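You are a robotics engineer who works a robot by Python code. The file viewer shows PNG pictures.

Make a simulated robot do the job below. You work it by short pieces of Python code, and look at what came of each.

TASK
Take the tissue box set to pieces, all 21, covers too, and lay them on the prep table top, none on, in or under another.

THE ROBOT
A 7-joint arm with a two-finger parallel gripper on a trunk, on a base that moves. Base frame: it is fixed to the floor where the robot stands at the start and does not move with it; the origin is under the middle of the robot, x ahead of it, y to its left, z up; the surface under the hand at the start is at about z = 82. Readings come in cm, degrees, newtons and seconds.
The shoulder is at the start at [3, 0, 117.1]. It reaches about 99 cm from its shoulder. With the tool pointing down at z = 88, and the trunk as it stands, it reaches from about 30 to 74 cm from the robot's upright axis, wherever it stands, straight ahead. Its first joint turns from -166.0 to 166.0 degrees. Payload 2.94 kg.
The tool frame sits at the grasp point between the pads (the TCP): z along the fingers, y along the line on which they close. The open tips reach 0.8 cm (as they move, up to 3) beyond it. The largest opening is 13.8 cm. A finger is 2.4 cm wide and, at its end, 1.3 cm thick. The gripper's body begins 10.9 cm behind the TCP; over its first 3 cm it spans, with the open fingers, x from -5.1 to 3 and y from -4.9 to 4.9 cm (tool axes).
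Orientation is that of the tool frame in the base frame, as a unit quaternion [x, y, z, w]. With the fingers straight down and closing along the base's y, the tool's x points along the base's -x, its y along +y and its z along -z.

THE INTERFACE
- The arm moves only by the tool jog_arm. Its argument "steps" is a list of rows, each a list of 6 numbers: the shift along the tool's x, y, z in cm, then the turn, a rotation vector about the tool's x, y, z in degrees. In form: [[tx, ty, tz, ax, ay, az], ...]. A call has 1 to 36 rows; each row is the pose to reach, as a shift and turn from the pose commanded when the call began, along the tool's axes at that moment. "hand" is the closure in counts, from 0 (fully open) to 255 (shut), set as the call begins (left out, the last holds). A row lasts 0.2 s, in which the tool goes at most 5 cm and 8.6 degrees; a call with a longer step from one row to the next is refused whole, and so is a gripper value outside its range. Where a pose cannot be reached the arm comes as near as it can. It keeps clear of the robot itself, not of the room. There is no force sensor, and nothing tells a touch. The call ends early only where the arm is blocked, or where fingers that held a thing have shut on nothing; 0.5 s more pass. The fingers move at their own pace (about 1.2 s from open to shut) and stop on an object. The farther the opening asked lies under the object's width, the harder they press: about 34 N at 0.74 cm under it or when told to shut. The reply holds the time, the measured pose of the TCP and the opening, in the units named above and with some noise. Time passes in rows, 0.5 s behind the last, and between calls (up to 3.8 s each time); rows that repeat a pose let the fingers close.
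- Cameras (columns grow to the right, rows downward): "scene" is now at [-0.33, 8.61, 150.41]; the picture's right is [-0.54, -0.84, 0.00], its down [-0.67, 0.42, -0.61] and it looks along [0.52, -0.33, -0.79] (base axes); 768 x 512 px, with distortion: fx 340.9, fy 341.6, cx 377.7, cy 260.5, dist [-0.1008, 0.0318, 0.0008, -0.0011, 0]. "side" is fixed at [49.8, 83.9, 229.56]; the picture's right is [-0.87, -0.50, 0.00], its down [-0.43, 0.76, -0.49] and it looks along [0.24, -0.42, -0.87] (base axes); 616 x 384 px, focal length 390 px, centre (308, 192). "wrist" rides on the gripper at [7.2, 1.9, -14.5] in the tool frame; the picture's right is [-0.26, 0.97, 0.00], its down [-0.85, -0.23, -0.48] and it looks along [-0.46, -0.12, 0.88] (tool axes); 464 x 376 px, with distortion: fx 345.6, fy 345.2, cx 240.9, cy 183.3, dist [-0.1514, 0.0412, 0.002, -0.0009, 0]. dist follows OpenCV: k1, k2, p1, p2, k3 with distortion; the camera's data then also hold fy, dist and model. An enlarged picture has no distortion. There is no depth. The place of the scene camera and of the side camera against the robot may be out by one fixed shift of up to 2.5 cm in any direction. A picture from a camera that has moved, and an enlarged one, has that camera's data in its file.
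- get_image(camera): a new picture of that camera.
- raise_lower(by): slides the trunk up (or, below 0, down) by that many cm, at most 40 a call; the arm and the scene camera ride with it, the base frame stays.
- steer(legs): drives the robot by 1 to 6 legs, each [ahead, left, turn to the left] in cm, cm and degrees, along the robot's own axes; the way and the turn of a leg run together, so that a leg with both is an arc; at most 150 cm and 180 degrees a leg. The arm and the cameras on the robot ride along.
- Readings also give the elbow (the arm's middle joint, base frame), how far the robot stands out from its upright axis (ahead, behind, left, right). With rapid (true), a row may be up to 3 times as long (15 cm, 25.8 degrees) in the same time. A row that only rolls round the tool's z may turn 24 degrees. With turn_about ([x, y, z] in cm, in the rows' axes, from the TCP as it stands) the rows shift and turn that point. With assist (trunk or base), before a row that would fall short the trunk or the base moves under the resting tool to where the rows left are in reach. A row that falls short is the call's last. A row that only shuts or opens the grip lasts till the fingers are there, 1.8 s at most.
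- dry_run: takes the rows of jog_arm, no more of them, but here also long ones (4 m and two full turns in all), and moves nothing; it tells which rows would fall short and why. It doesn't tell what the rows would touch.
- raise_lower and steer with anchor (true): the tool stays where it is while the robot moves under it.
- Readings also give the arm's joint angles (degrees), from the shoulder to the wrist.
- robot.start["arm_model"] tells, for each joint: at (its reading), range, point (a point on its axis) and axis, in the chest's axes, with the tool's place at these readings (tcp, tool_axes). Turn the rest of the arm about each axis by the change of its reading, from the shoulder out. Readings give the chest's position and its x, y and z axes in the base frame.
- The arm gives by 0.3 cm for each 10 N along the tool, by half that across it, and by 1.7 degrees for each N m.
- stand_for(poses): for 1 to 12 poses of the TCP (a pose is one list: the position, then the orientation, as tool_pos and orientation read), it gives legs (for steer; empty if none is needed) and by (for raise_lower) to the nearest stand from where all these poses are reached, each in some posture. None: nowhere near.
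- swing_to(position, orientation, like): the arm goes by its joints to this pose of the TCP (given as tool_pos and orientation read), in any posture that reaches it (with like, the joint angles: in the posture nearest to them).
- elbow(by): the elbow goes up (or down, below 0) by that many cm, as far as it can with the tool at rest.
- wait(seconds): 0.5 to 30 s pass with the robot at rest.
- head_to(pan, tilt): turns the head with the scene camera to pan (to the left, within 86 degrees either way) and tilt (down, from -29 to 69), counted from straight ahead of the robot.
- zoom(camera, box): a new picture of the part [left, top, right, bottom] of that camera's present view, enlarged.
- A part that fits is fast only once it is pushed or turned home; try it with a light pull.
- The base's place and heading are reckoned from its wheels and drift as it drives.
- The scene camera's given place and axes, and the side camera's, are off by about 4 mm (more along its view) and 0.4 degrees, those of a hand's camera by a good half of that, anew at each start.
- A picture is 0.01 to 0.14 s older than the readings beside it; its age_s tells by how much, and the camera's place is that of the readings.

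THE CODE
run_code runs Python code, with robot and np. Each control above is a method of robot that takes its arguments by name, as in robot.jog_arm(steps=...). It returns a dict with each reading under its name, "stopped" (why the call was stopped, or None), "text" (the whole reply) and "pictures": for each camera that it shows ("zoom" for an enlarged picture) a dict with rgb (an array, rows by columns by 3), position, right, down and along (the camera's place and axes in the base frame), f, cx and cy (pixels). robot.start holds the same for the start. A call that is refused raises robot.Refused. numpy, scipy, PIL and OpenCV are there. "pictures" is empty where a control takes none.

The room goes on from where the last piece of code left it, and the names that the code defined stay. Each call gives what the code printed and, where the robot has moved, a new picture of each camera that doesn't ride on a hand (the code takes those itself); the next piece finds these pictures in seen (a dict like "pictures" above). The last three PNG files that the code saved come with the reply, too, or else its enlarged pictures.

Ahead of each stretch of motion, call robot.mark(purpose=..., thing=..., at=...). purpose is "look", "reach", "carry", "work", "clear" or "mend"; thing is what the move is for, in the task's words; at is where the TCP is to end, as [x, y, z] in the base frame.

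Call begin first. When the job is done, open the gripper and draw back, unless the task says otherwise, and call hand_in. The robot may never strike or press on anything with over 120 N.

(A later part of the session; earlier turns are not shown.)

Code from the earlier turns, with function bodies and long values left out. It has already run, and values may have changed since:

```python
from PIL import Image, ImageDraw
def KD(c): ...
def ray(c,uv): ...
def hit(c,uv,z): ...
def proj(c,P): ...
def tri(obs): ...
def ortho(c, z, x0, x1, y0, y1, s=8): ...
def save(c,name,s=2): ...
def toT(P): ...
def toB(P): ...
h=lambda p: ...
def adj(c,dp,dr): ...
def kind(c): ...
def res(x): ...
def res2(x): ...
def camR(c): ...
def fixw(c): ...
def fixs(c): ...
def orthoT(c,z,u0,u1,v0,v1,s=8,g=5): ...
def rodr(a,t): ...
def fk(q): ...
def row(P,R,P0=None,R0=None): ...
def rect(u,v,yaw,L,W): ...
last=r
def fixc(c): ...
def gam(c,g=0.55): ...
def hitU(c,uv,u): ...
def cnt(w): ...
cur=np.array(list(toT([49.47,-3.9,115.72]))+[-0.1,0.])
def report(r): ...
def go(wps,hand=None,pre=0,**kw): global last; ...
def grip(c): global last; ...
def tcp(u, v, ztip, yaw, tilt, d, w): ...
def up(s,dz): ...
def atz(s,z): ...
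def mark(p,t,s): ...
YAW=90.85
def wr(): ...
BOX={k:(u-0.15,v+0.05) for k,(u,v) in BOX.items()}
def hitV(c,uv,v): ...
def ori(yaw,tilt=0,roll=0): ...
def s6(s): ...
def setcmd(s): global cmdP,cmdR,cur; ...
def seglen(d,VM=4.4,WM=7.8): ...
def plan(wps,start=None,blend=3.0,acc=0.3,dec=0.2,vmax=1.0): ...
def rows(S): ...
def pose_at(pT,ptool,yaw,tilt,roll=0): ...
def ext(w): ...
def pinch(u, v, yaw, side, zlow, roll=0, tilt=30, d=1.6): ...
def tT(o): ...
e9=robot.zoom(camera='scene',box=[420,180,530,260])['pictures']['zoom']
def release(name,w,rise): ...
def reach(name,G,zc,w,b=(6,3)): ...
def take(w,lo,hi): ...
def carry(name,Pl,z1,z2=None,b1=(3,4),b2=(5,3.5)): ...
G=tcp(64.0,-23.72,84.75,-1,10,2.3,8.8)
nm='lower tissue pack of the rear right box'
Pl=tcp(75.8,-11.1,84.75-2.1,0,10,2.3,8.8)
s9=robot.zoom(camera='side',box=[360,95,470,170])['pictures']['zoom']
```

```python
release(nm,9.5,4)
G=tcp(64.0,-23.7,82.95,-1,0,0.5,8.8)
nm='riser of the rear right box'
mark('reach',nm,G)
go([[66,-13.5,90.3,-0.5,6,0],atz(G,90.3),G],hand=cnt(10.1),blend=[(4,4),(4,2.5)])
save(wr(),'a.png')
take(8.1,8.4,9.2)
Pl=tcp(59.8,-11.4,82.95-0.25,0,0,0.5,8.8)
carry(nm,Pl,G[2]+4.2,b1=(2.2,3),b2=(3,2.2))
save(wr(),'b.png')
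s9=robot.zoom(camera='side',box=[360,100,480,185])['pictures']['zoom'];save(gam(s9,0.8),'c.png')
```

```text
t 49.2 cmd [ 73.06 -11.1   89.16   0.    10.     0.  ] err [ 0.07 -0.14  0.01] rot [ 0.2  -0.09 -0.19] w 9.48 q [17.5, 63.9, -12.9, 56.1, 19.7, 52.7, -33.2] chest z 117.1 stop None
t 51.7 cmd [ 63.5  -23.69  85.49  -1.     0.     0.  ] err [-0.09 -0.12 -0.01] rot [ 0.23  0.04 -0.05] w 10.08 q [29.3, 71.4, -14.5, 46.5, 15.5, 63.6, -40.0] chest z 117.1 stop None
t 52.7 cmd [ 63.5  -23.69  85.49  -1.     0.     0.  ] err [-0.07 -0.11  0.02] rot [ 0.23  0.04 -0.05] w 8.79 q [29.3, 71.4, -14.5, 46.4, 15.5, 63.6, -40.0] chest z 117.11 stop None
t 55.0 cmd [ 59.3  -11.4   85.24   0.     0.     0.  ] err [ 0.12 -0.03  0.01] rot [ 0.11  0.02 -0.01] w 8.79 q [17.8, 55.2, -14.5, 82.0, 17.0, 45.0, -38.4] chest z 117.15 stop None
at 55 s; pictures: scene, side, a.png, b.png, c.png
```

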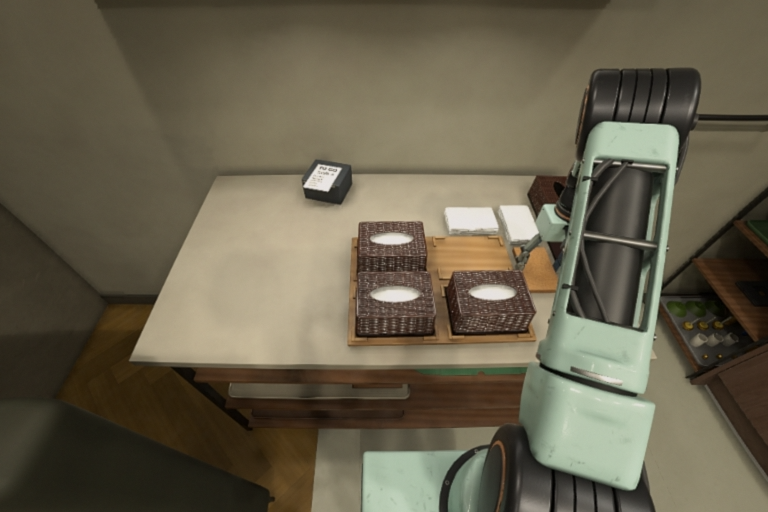

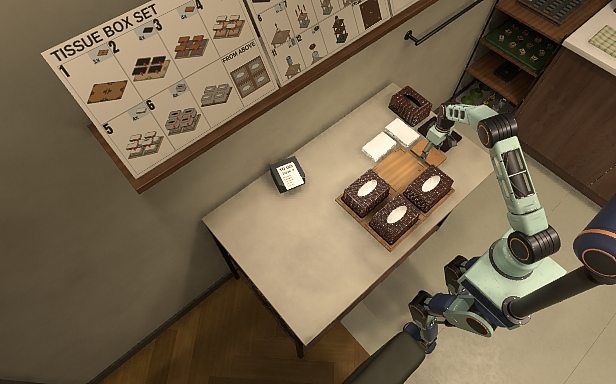

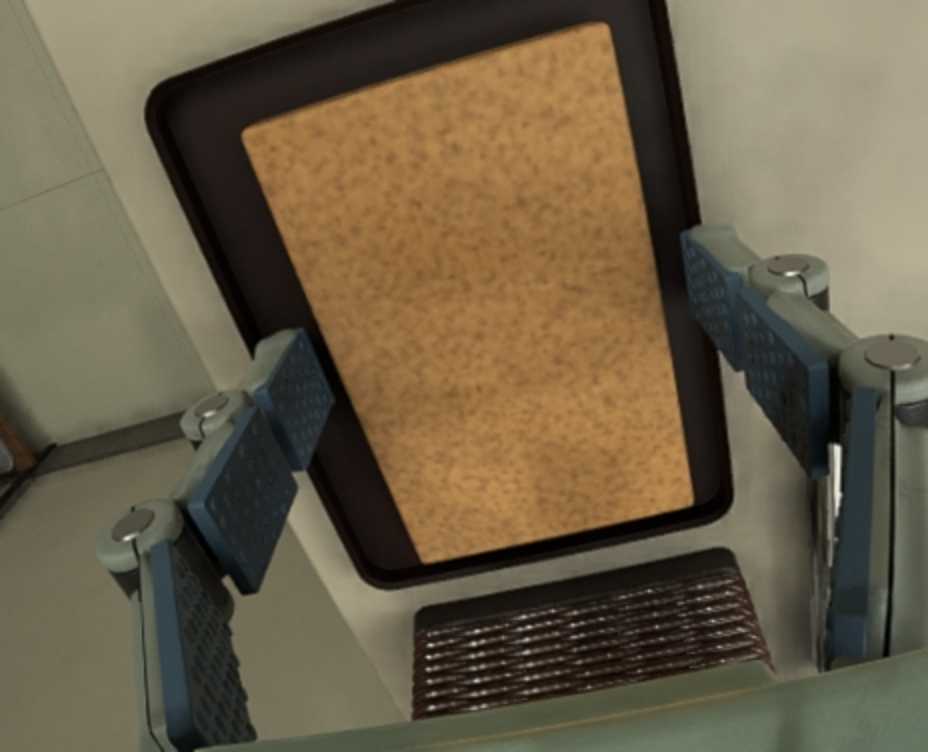

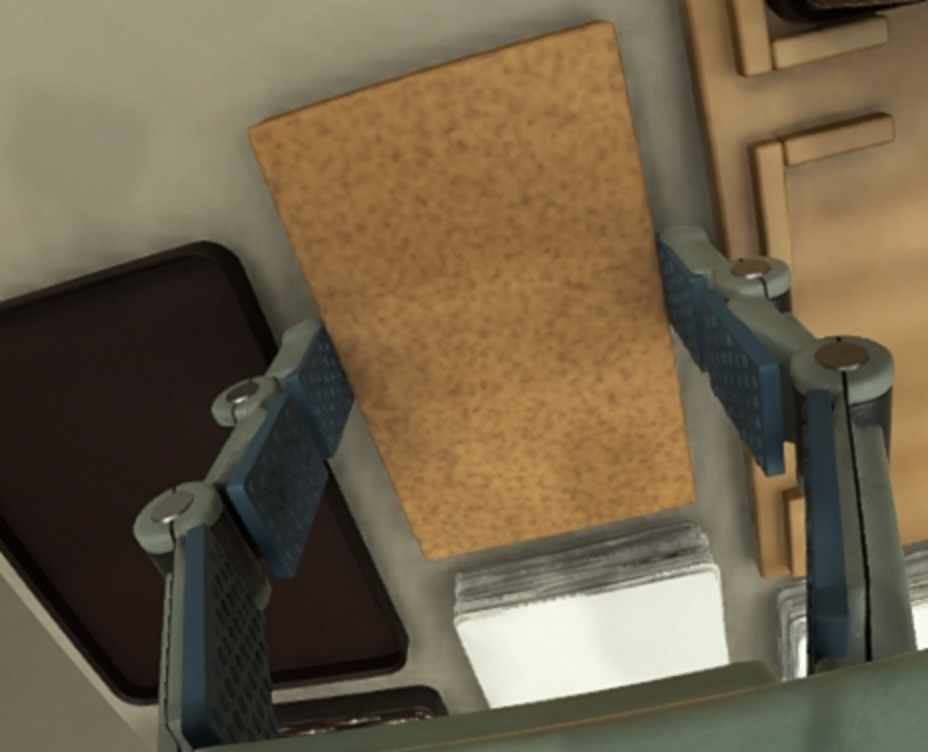

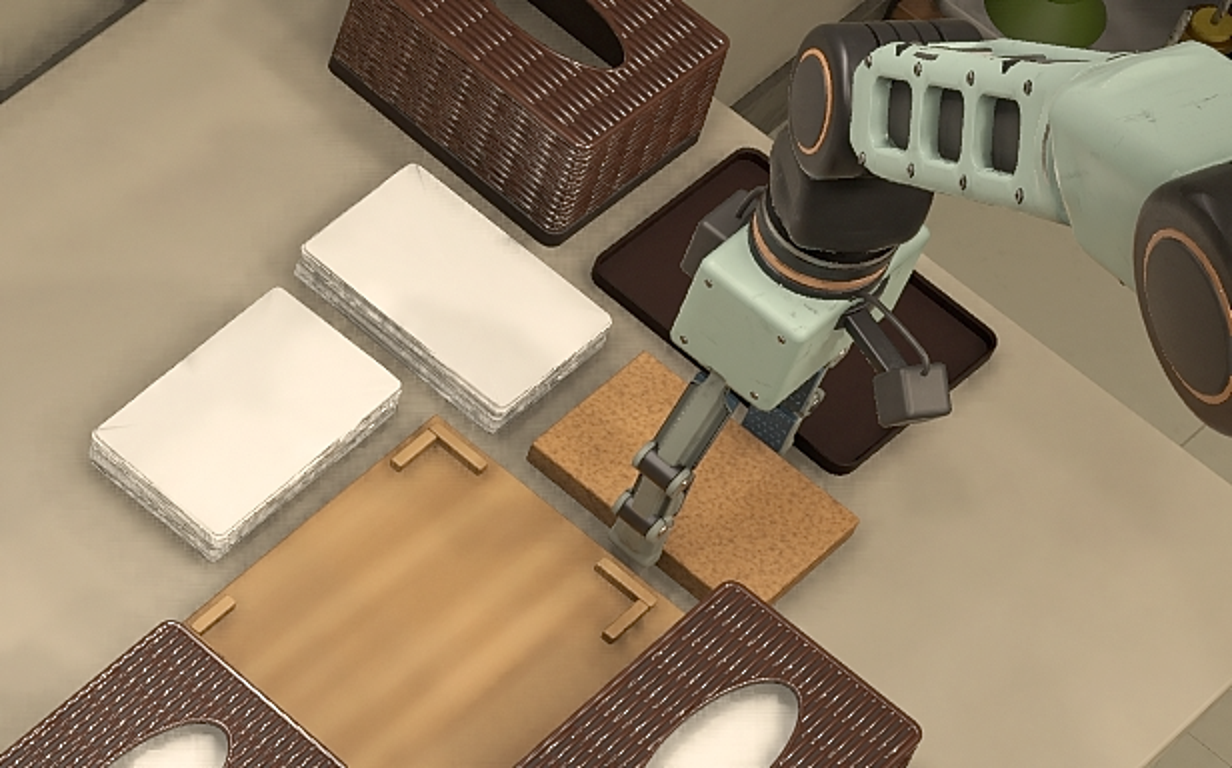

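```python
G=tcp(*BOX['FR'],87.2,YAW,30,-0.5,11.9);Pl=tcp(45.3,-24.5,87.2-1.0,0,30,-0.5,11.9)
print(robot.dry_run(steps=rows([s6(x) for x in [up(cur,10),atz(G,97),G,up(G,3),up(Pl,4),Pl,up(Pl,6),pinch(45.3,-24.5,0,1,88.35,-3),pinch(45.3,-24.5,0,1,88.35,8),pinch(45.3,-24.5,0,1,98,2),pinch(91.4,-3,0,1,98,2),pinch(91.4,-3,0,1,88,2)]]))['text'])
release(nm,9.5,6)
nm='front right box'
reach(nm,G,96.5,13.3,b=(5,3))
save(wr(),'a.png')
take(11.0,11.6,12.2)
mark('carry',nm+' (base with its contents and cover)',Pl)
go([up(G,3.2)])
save(wr(),'b.png')
s9=robot.zoom(camera='side',box=[390,140,490,215])['pictures']['zoom'];save(gam(s9,0.8),'c.png')
```

```text
every row is in reach
t 56.9 cmd [ 59.3  -11.4   91.24   0.     0.     0.  ] err [ 0.04 -0.12 -0.  ] rot [ 0.13 -0.09 -0.01] w 9.48 q [17.1, 49.1, -15.6, 82.5, 15.4, 50.5, -37.4] chest z 117.14 stop None
t 61.5 cmd [47.24  4.81 88.65 90.85 30.    0.  ] err [-0.01  0.13 -0.14] rot [-0.11 -0.05  0.13] w 13.27 q [46.0, 43.9, 18.7, 109.7, 17.4, 45.5, -135.7] chest z 117.18 stop None
t 63.1 cmd [47.24  4.81 88.65 90.85 30.    0.  ] err [-0.01  0.1  -0.11] rot [-0.11 -0.05  0.13] w 11.89 q [46.0, 43.9, 18.7, 109.8, 17.4, 45.5, -135.8] chest z 117.18 stop None
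t 64.2 cmd [47.24  4.81 91.85 90.85 30.    0.  ] err [ 0.05  0.14 -0.06] rot [-0.11 -0.05  0.13] w 11.89 q [45.6, 39.4, 18.3, 110.2, 18.5, 49.2, -135.1] chest z 117.02 stop None
at 64 s; pictures: scene, side, a.png, b.png, c.png
```

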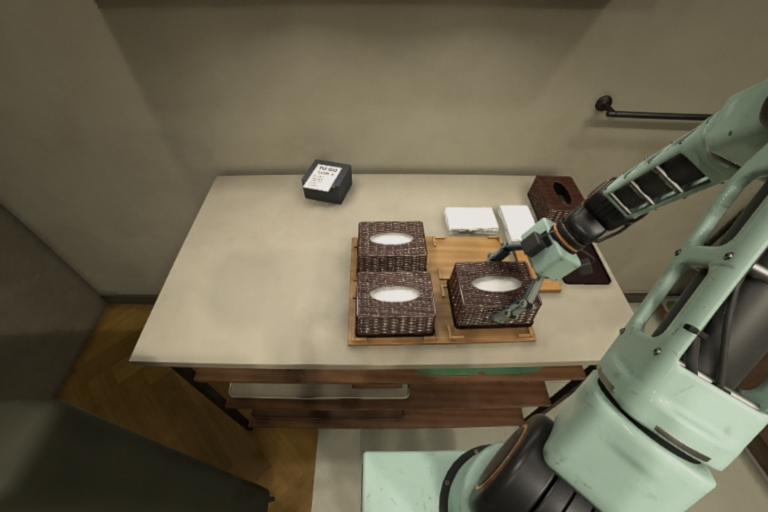

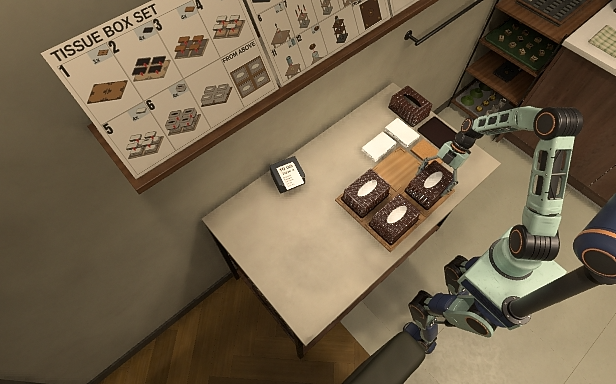

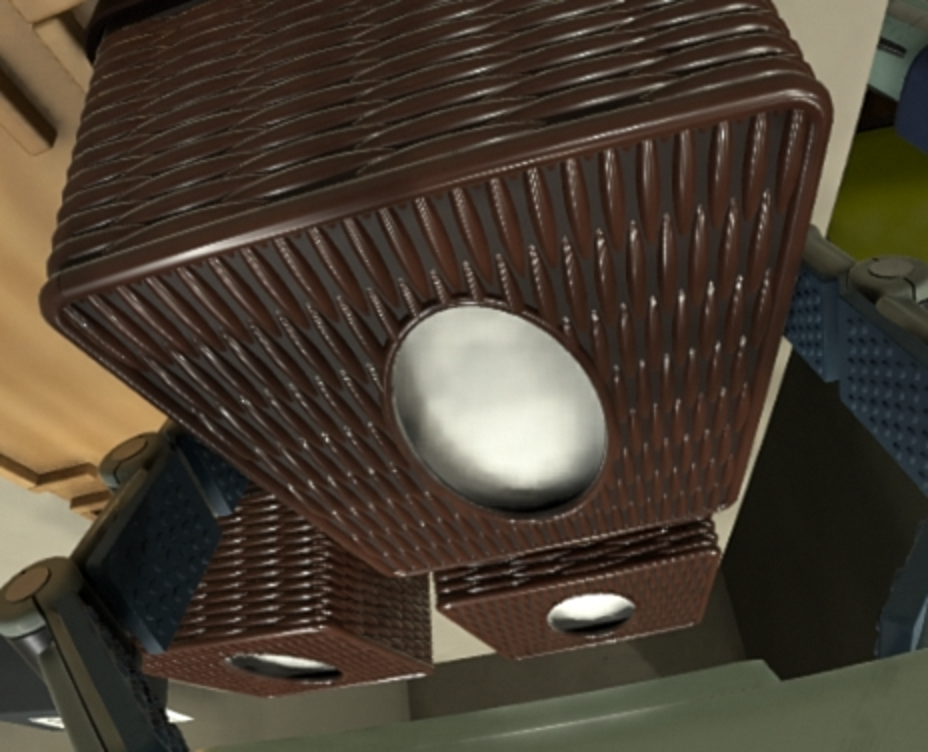

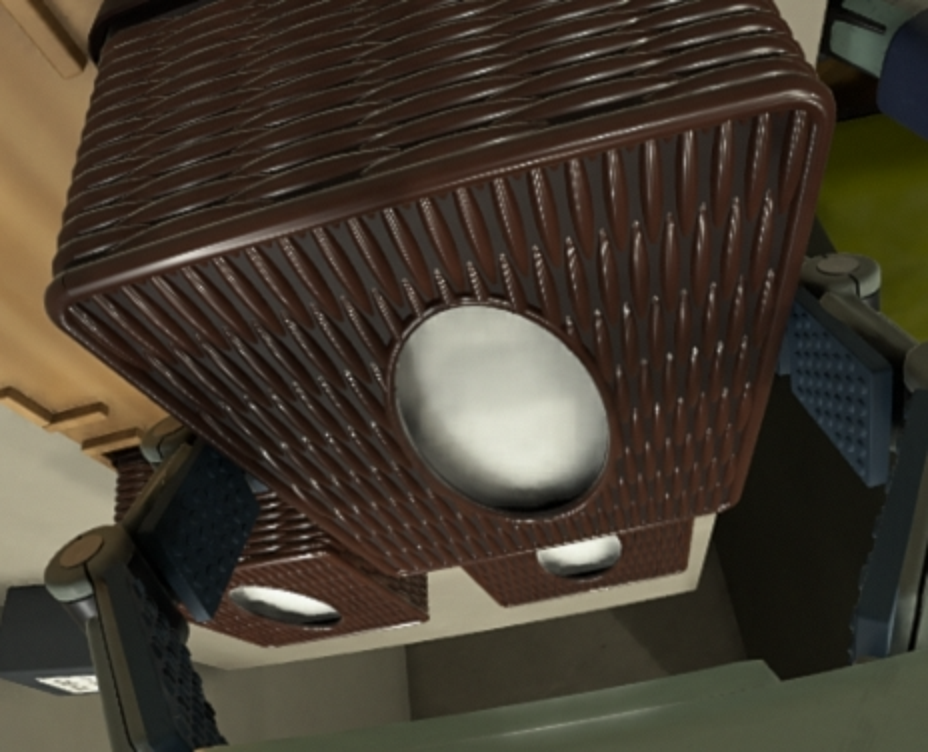

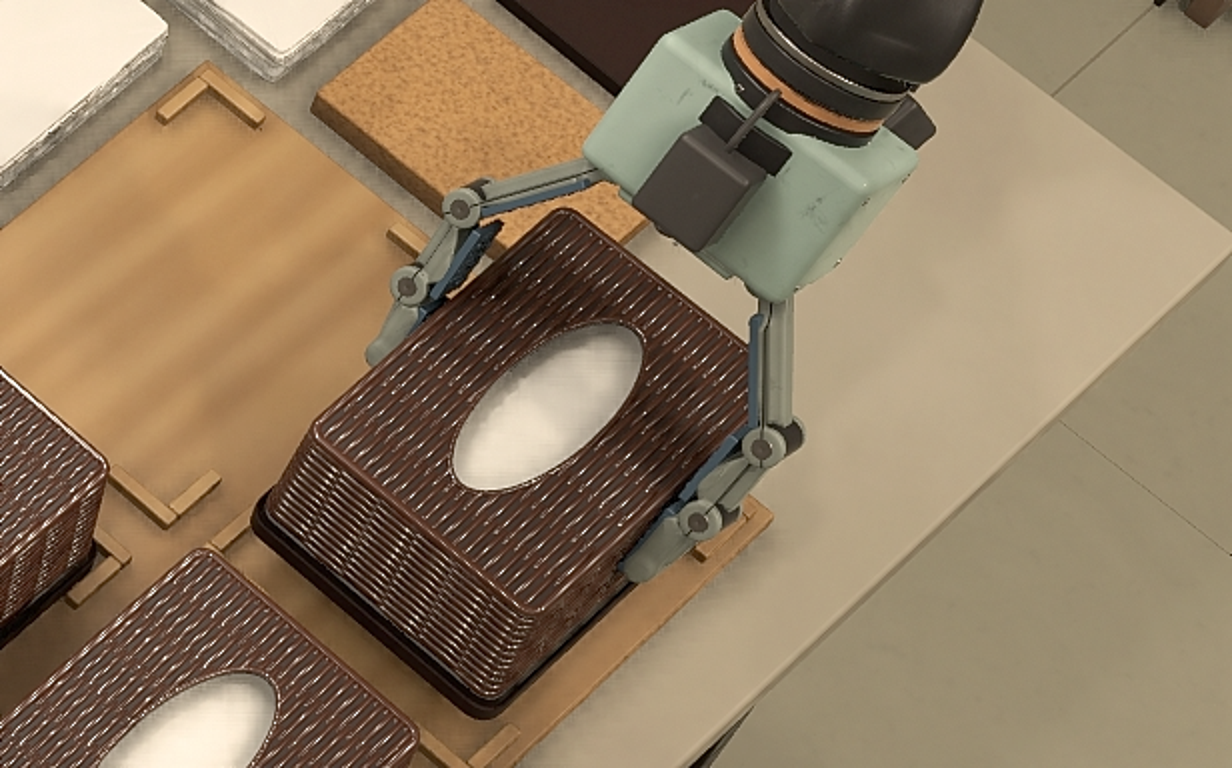

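```python
Pl=tcp(45.4,-24.5,87.2-1.0,0,30,-0.5,11.9)
go([atz(Pl,cur[2]),Pl],blend=[(5,2.5)])
release(nm,12.9,6)
H=pinch(45.3,-24.5,0,1,91.0,-3)
mark('reach','front right cover',H)
go([H],hand=cnt(5.0))
W5=wr();save(W5,'a.png')
Image.fromarray(orthoT(fixw(W5),89.55,33,58,-35,-12,36,1)).save('b.png')
```

```text
t 68.0 cmd [ 45.06 -24.5   87.65   0.    30.     0.  ] err [ 0.01 -0.12 -0.05] rot [-0.18 -0.36 -0.03] w 11.89 q [68.5, 44.0, 11.4, 109.9, 59.1, 21.5, -116.3] chest z 117.04 stop None
t 70.1 cmd [ 45.06 -24.5   93.65   0.    30.     0.  ] err [ 0.01 -0.07  0.01] rot [-0.18 -0.36 -0.03] w 12.84 q [64.3, 35.7, 6.3, 110.6, 53.2, 28.0, -106.4] chest z 117.04 stop None
t 71.2 cmd [ 43.24 -20.39  94.06   0.    30.    -3.  ] err [-0.12 -0.05  0.12] rot [ 0.   -0.02 -0.06] w 4.95 q [69.0, 30.3, 13.4, 121.8, 61.2, 19.6, -116.2] chest z 117.04 stop None
at 71 s; pictures: scene, side, a.png, b.png
```

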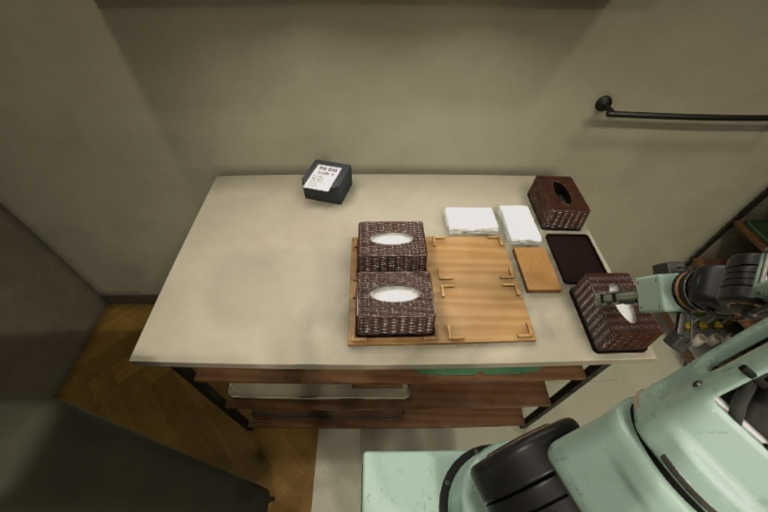

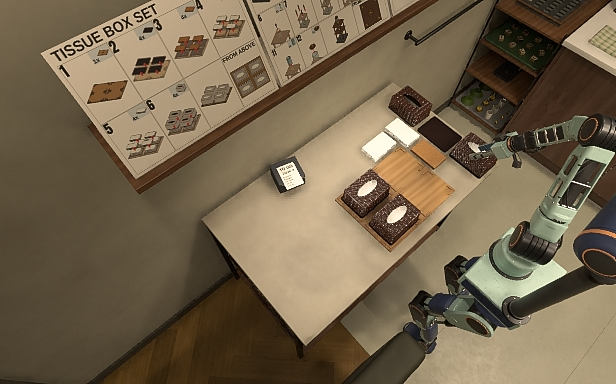

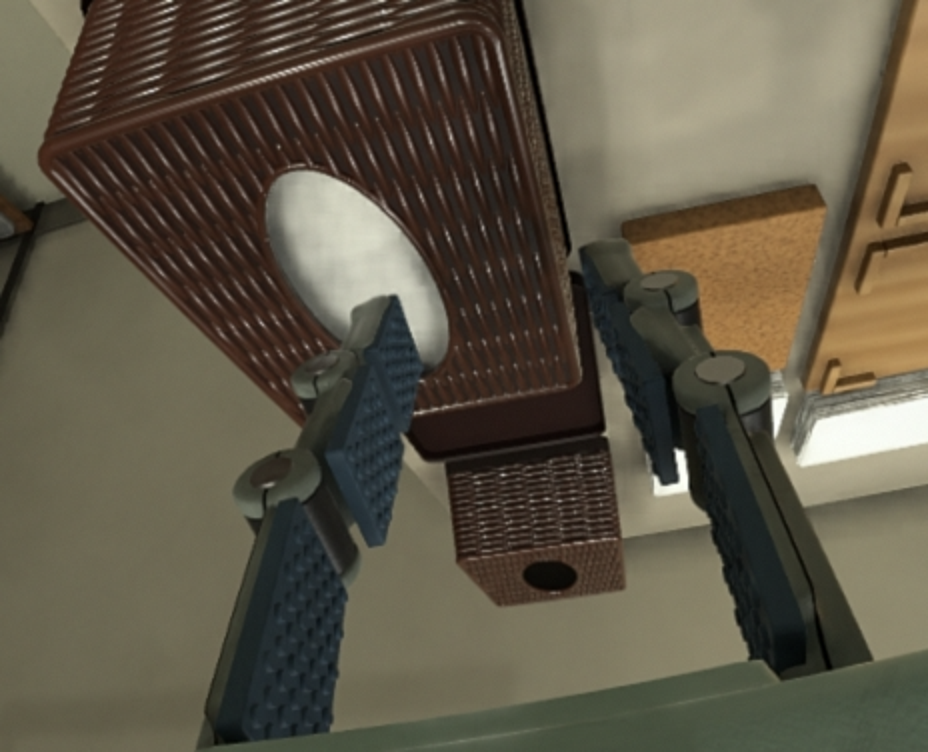

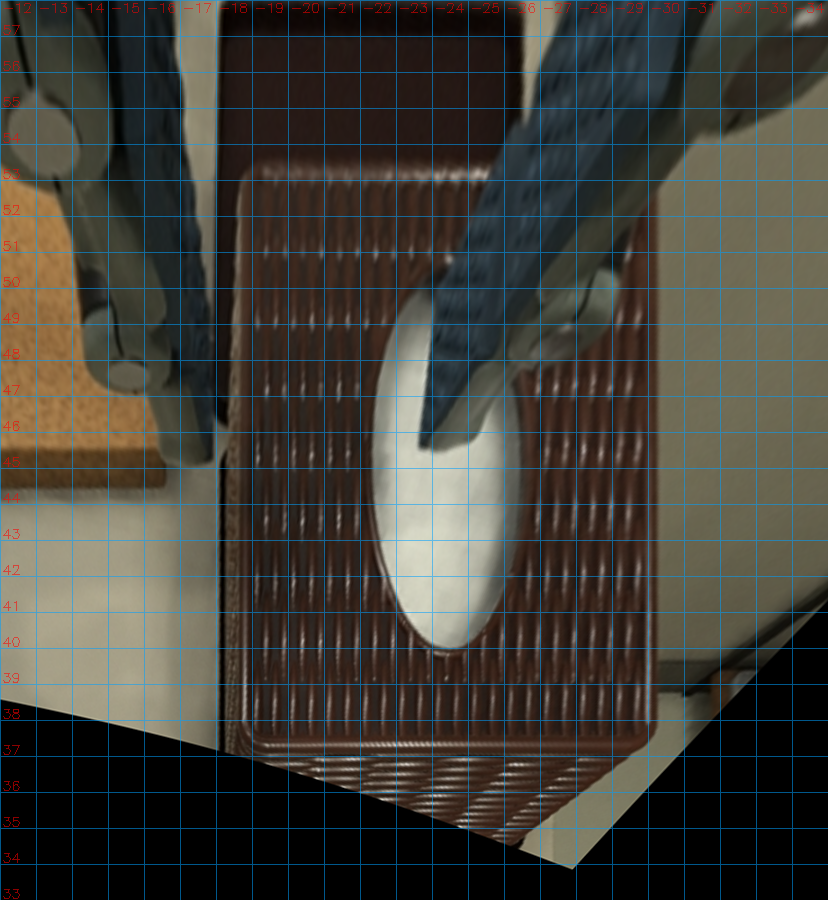

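```python
def pry(nm,u,v,yaw,side):
    P0=pinch(u,v,yaw,side,88.35,-3);mark('reach',nm,P0)
    go([P0],hand=cnt(4.55),vmax=0.3,dec=0.08)
    take(3.0,3.5,4.2)
    n=side*np.array([-np.sin(np.radians(yaw)),np.cos(np.radians(yaw))])*0.2
    P1=pinch(u-n[0],v-n[1],yaw,side,88.3,8);mark('work',nm,P1)
    go([P1],vmax=0.3)
nm='front right cover'
pry(nm,45.3,-24.45,0,1)
save(wr(),'a.png')
s9=robot.zoom(camera='side',box=[435,125,515,180])['pictures']['zoom'];save(gam(s9,0.7),'b.png')
```

```text
t 72.4 cmd [ 43.24 -20.34  91.41   0.    30.    -3.  ] err [-0.01 -0.09  0.3 ] rot [-0.4  -0.34 -0.18] w 4.56 q [72.7, 34.4, 17.8, 121.9, 65.9, 15.5, -123.2] chest z 117.08 stop None
t 73.2 cmd [ 43.24 -20.34  91.41   0.    30.    -3.  ] err [ 0.02 -0.36  0.22] rot [-0.46 -0.32  0.06] w 3.81 q [73.1, 34.5, 18.2, 121.9, 66.3, 15.3, -123.7] chest z 117.07 stop None
t 74.7 cmd [ 43.24 -21.17  91.81   0.    30.     8.  ] err [ 0.06 -0.14  0.38] rot [-1.44 -0.15  0.66] w 3.76 q [66.5, 36.7, 7.0, 113.0, 52.9, 32.2, -106.3] chest z 117.07 stop None
at 75 s; pictures: scene, side, a.png, b.png
```

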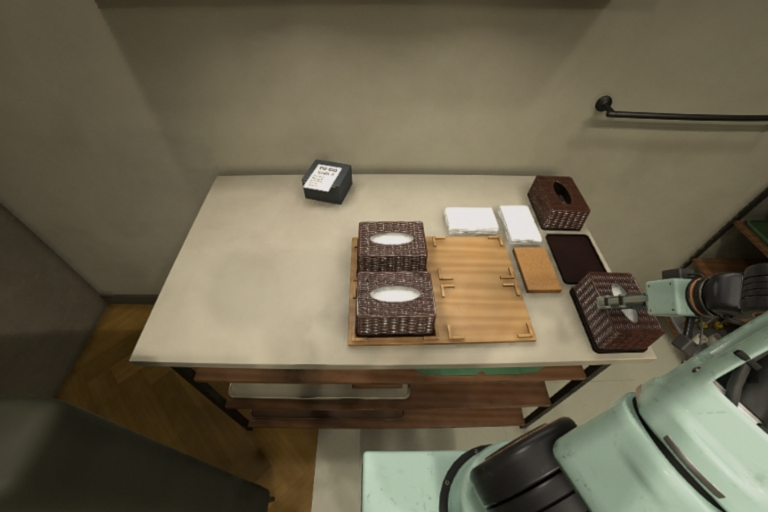

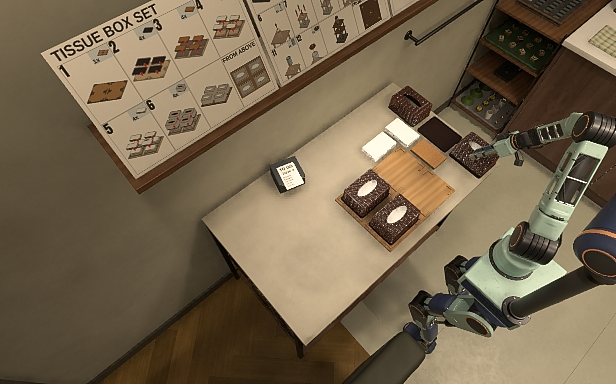

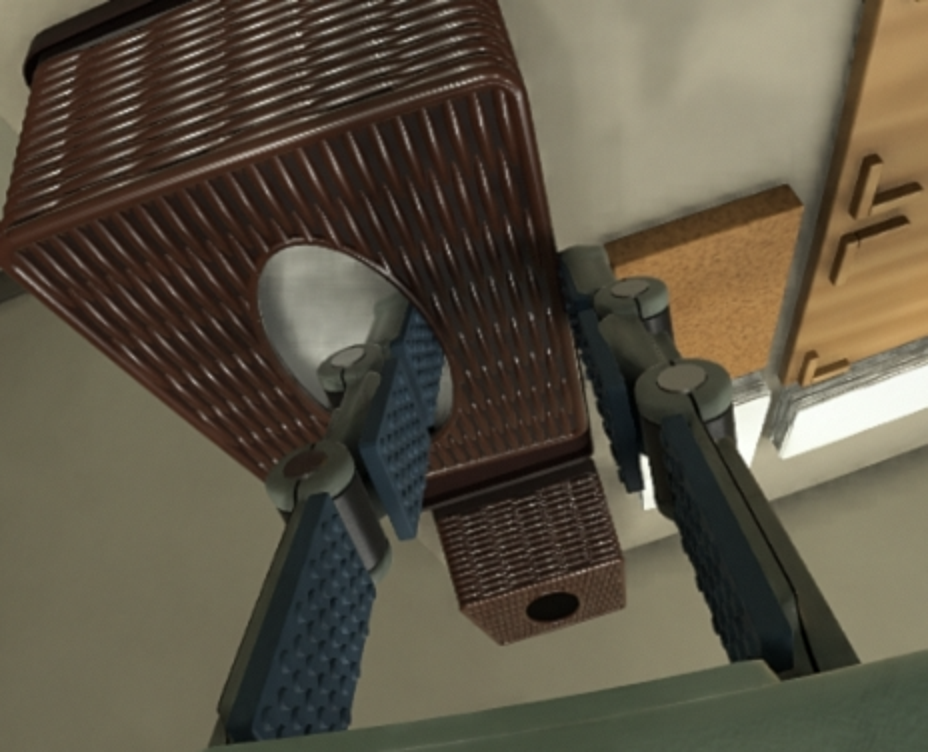

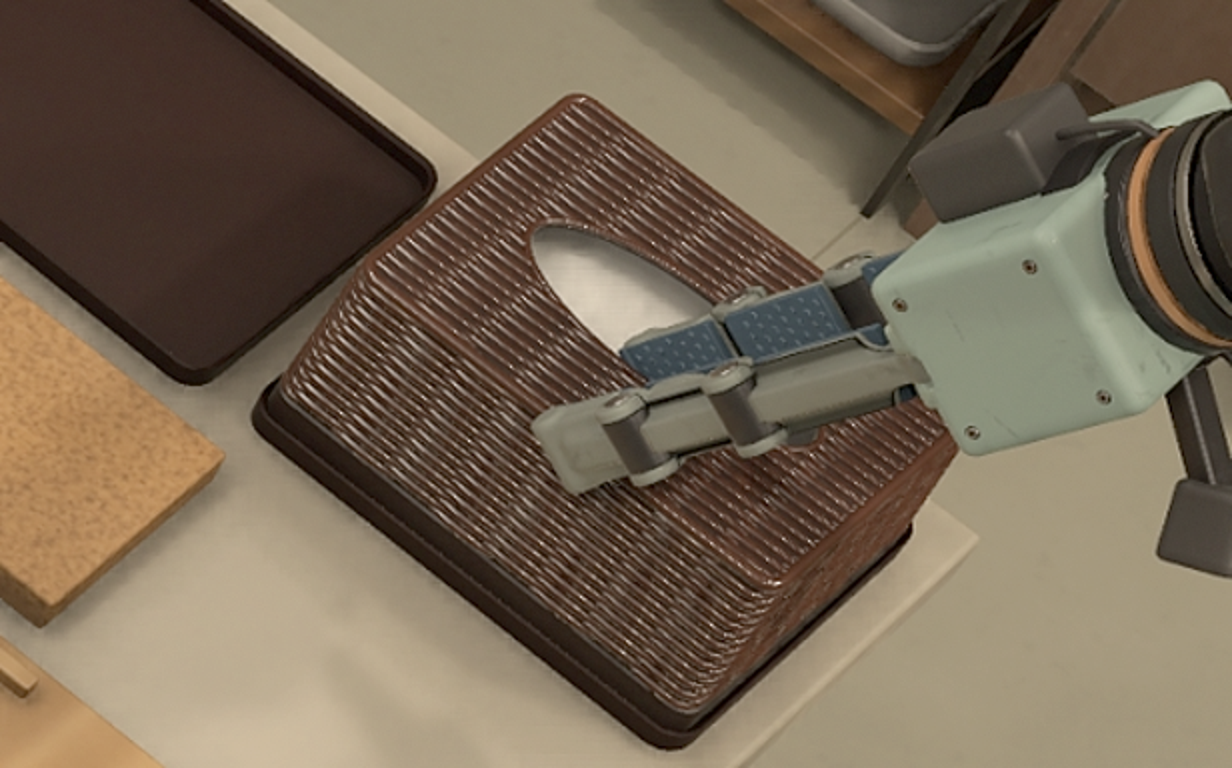

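```python
Pc=pinch(91.5,-3.4,0,1,88.05,2.1)
mark('carry',nm,Pc)
go([pinch(45.3,-24.8,0,1,89.6,5.5),pinch(45.3,-24.65,0,1,92,2.1),pinch(45.3,-24.6,0,1,98.5,2.1),pinch(91.5,-3.4,0,1,97,2.1),Pc],blend=[(1,1),(1,1),(2.8,5),(6,4)])
save(wr(),'a.png')
s9=robot.zoom(camera='side',box=[320,80,510,200])['pictures']['zoom'];save(gam(s9,0.8),'b.png')
s10=robot.zoom(camera='side',box=[435,125,515,180])['pictures']['zoom']
Image.fromarray(orthoT(fixs(s10),88.5,33,58,-35,-12,30,1)).save('c.png')
```

```text
t 79.1 cmd [89.44  0.43 91.34  0.   30.    2.1 ] err [0.07 0.11 0.21] rot [ 0.   -0.34 -0.03] w 3.76 q [8.9, 74.6, -12.6, 35.6, 27.7, 43.0, -24.5] chest z 117.06 stop None
at 79 s; pictures: scene, side, a.png, b.png, c.png
```

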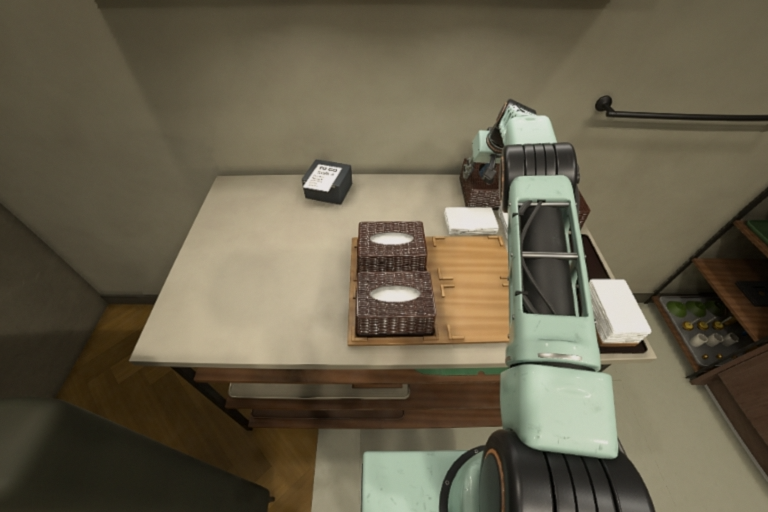

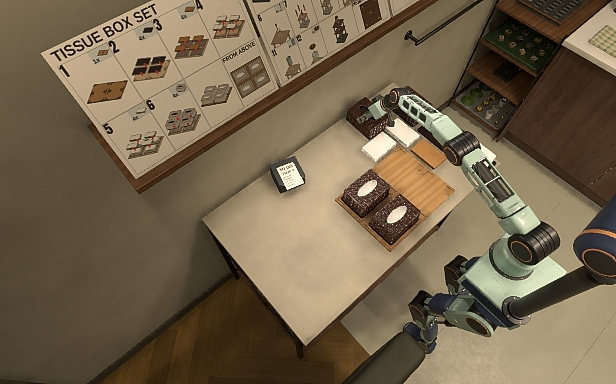

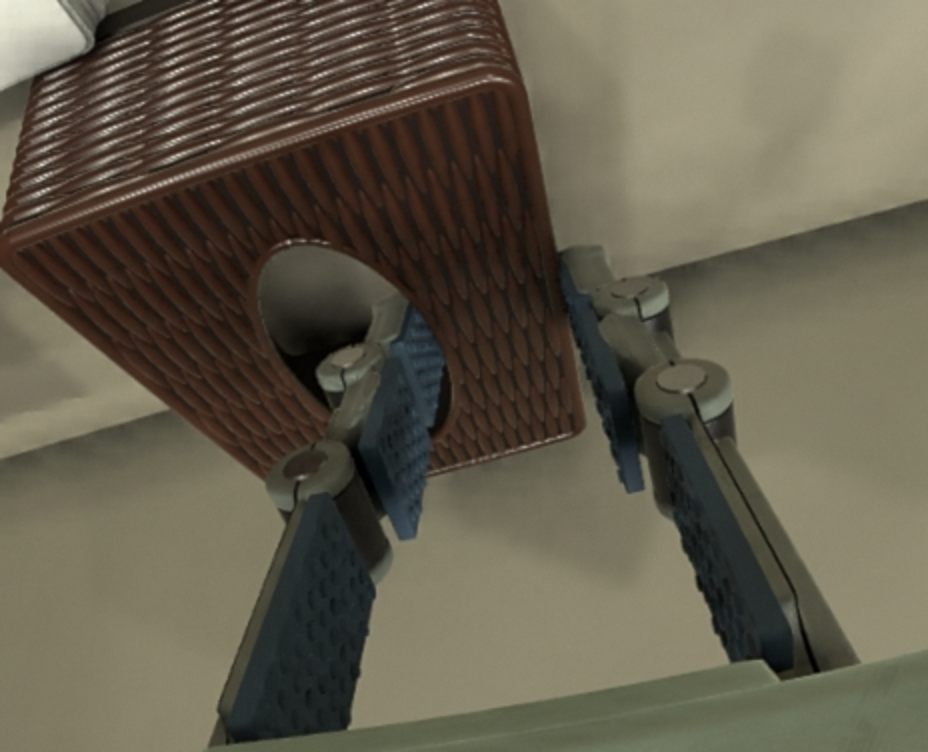

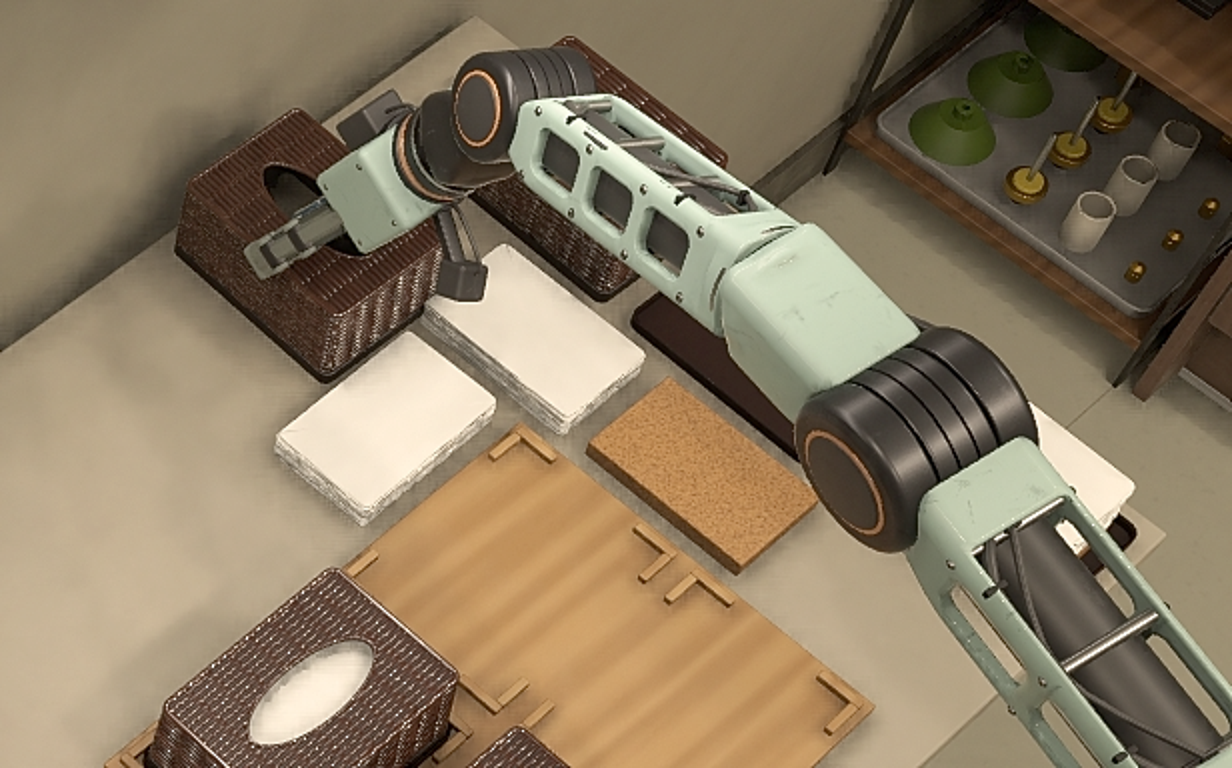

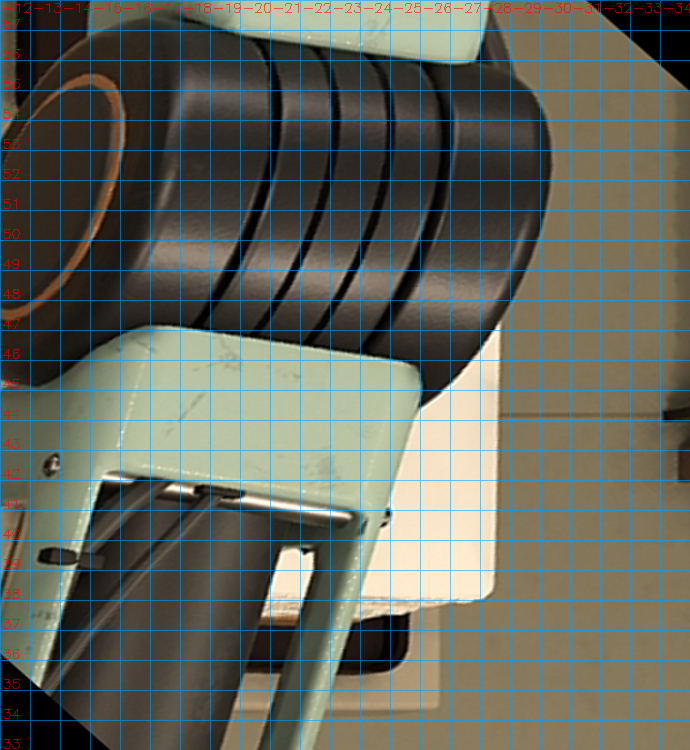

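```python
a=robot.zoom(camera='wrist',box=[0,0,100,81])['pictures']['zoom'];save(gam(a,0.7),'a.png')
b=robot.zoom(camera='side',box=[355,110,415,148])['pictures']['zoom'];save(gam(b,0.7),'b.png')
e10=robot.zoom(camera='scene',box=[570,265,670,360])['pictures']['zoom']
Image.fromarray(orthoT(fixc(e10),88.7,33,58,-35,-12,30,1)).save('c.png')
```

```text
at 79 s; pictures: a.png, b.png, c.png
```

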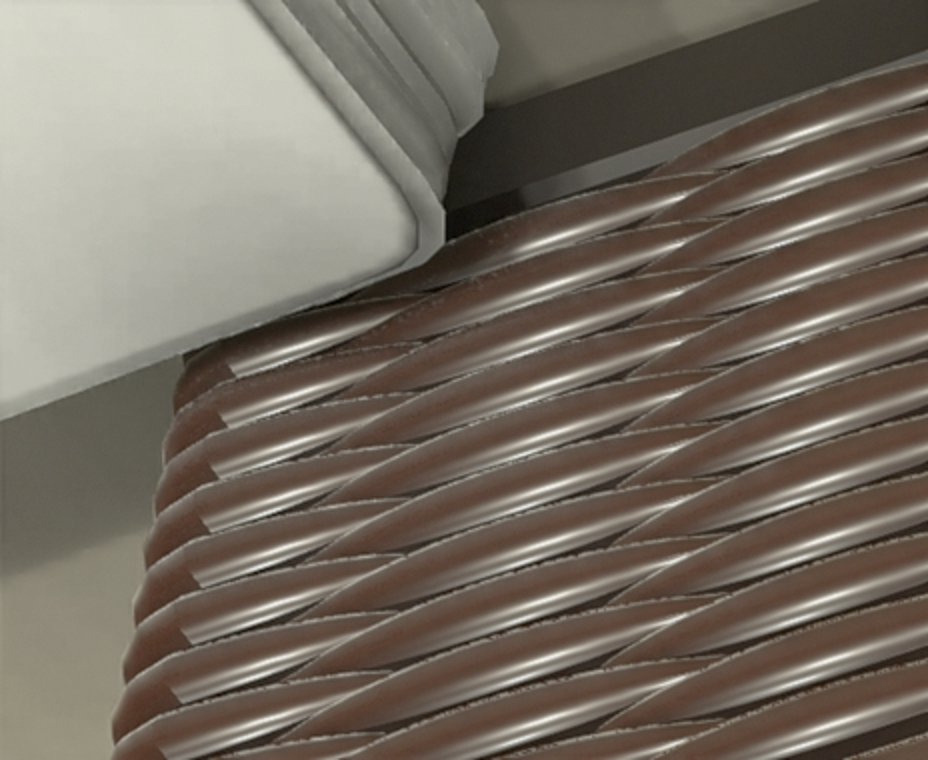

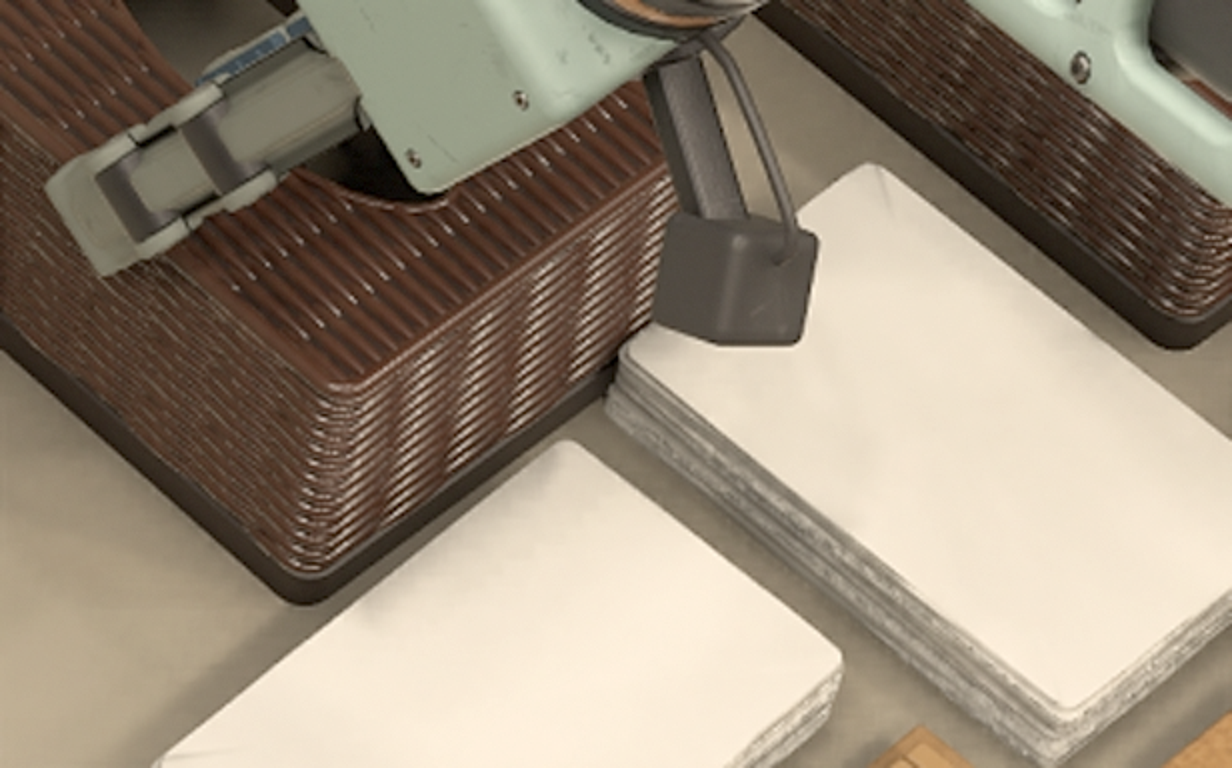

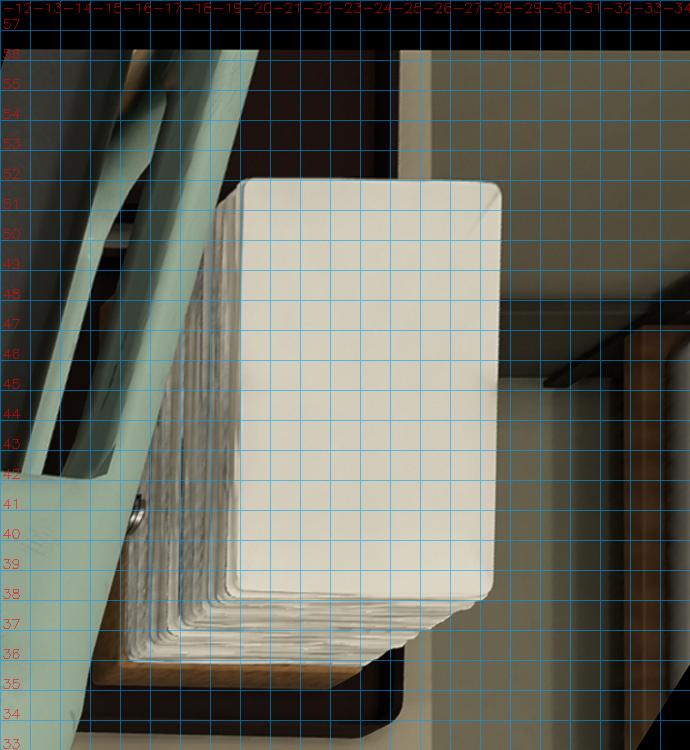

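```python
Pc=pinch(91.85,-1.0,0,1,88.15,2.1)
mark('mend',nm,Pc)
go([pinch(91.85,-2.2,0,1,89.3,2.1),Pc],blend=1.5)
release(nm,5.2,3)
nm='top tissue pack of the front right box'
G=tcp(45.2,-24.15,87.0,-1.2,5,0.5,8.8)
reach(nm,G,96,10.3,b=(8,3.5))
save(wr(),'a.png')
take(8.1,8.5,9.1)
Pl=tcp(77.0,18.4,87.0-4.35,90.8,5,0.5,8.8)
carry(nm,Pl,95,97.5,b1=(3.5,5),b2=(4,2.5))
save(wr(),'b.png')
e10=robot.zoom(camera='scene',box=[570,265,670,360])['pictures']['zoom']
Image.fromarray(orthoT(fixc(e10),86.2,33,58,-35,-12,24,1)).save('c.png')
```

```text
t 80.1 cmd [89.79  2.83 91.44  0.   30.    2.1 ] err [ 0.03 -0.05  0.13] rot [-0.1  -0.24 -0.17] w 3.76 q [6.6, 73.9, -13.1, 36.9, 27.2, 41.9, -22.4] chest z 117.06 stop None
t 82.0 cmd [89.79  2.83 94.44  0.   30.    2.1 ] err [ 0.16  0.04 -0.09] rot [-0.1  -0.24 -0.17] w 5.16 q [6.5, 71.7, -13.5, 36.7, 26.5, 44.3, -21.5] chest z 117.07 stop None
t 86.0 cmd [ 44.48 -24.13  89.53  -1.2    5.     0.  ] err [-0.06  0.01  0.04] rot [-0.05  0.1  -0.  ] w 10.27 q [37.5, 43.5, -15.0, 97.5, 22.5, 38.7, -64.6] chest z 117.06 stop None
t 87.1 cmd [ 44.48 -24.13  89.53  -1.2    5.     0.  ] err [-0.05  0.01  0.06] rot [-0.05  0.1  -0.  ] w 8.82 q [37.5, 43.5, -15.0, 97.5, 22.5, 38.7, -64.6] chest z 117.06 stop None
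t 91.8 cmd [77.01 17.68 85.18 90.8   5.    0.  ] err [ 0.05 -0.08  0.14] rot [ 0.05 -0.25 -0.13] w 8.82 q [1.6, 74.8, 5.9, 38.9, -0.7, 66.2, -90.6] chest z 116.88 stop None
at 92 s; pictures: scene, side, a.png, b.png, c.png
```

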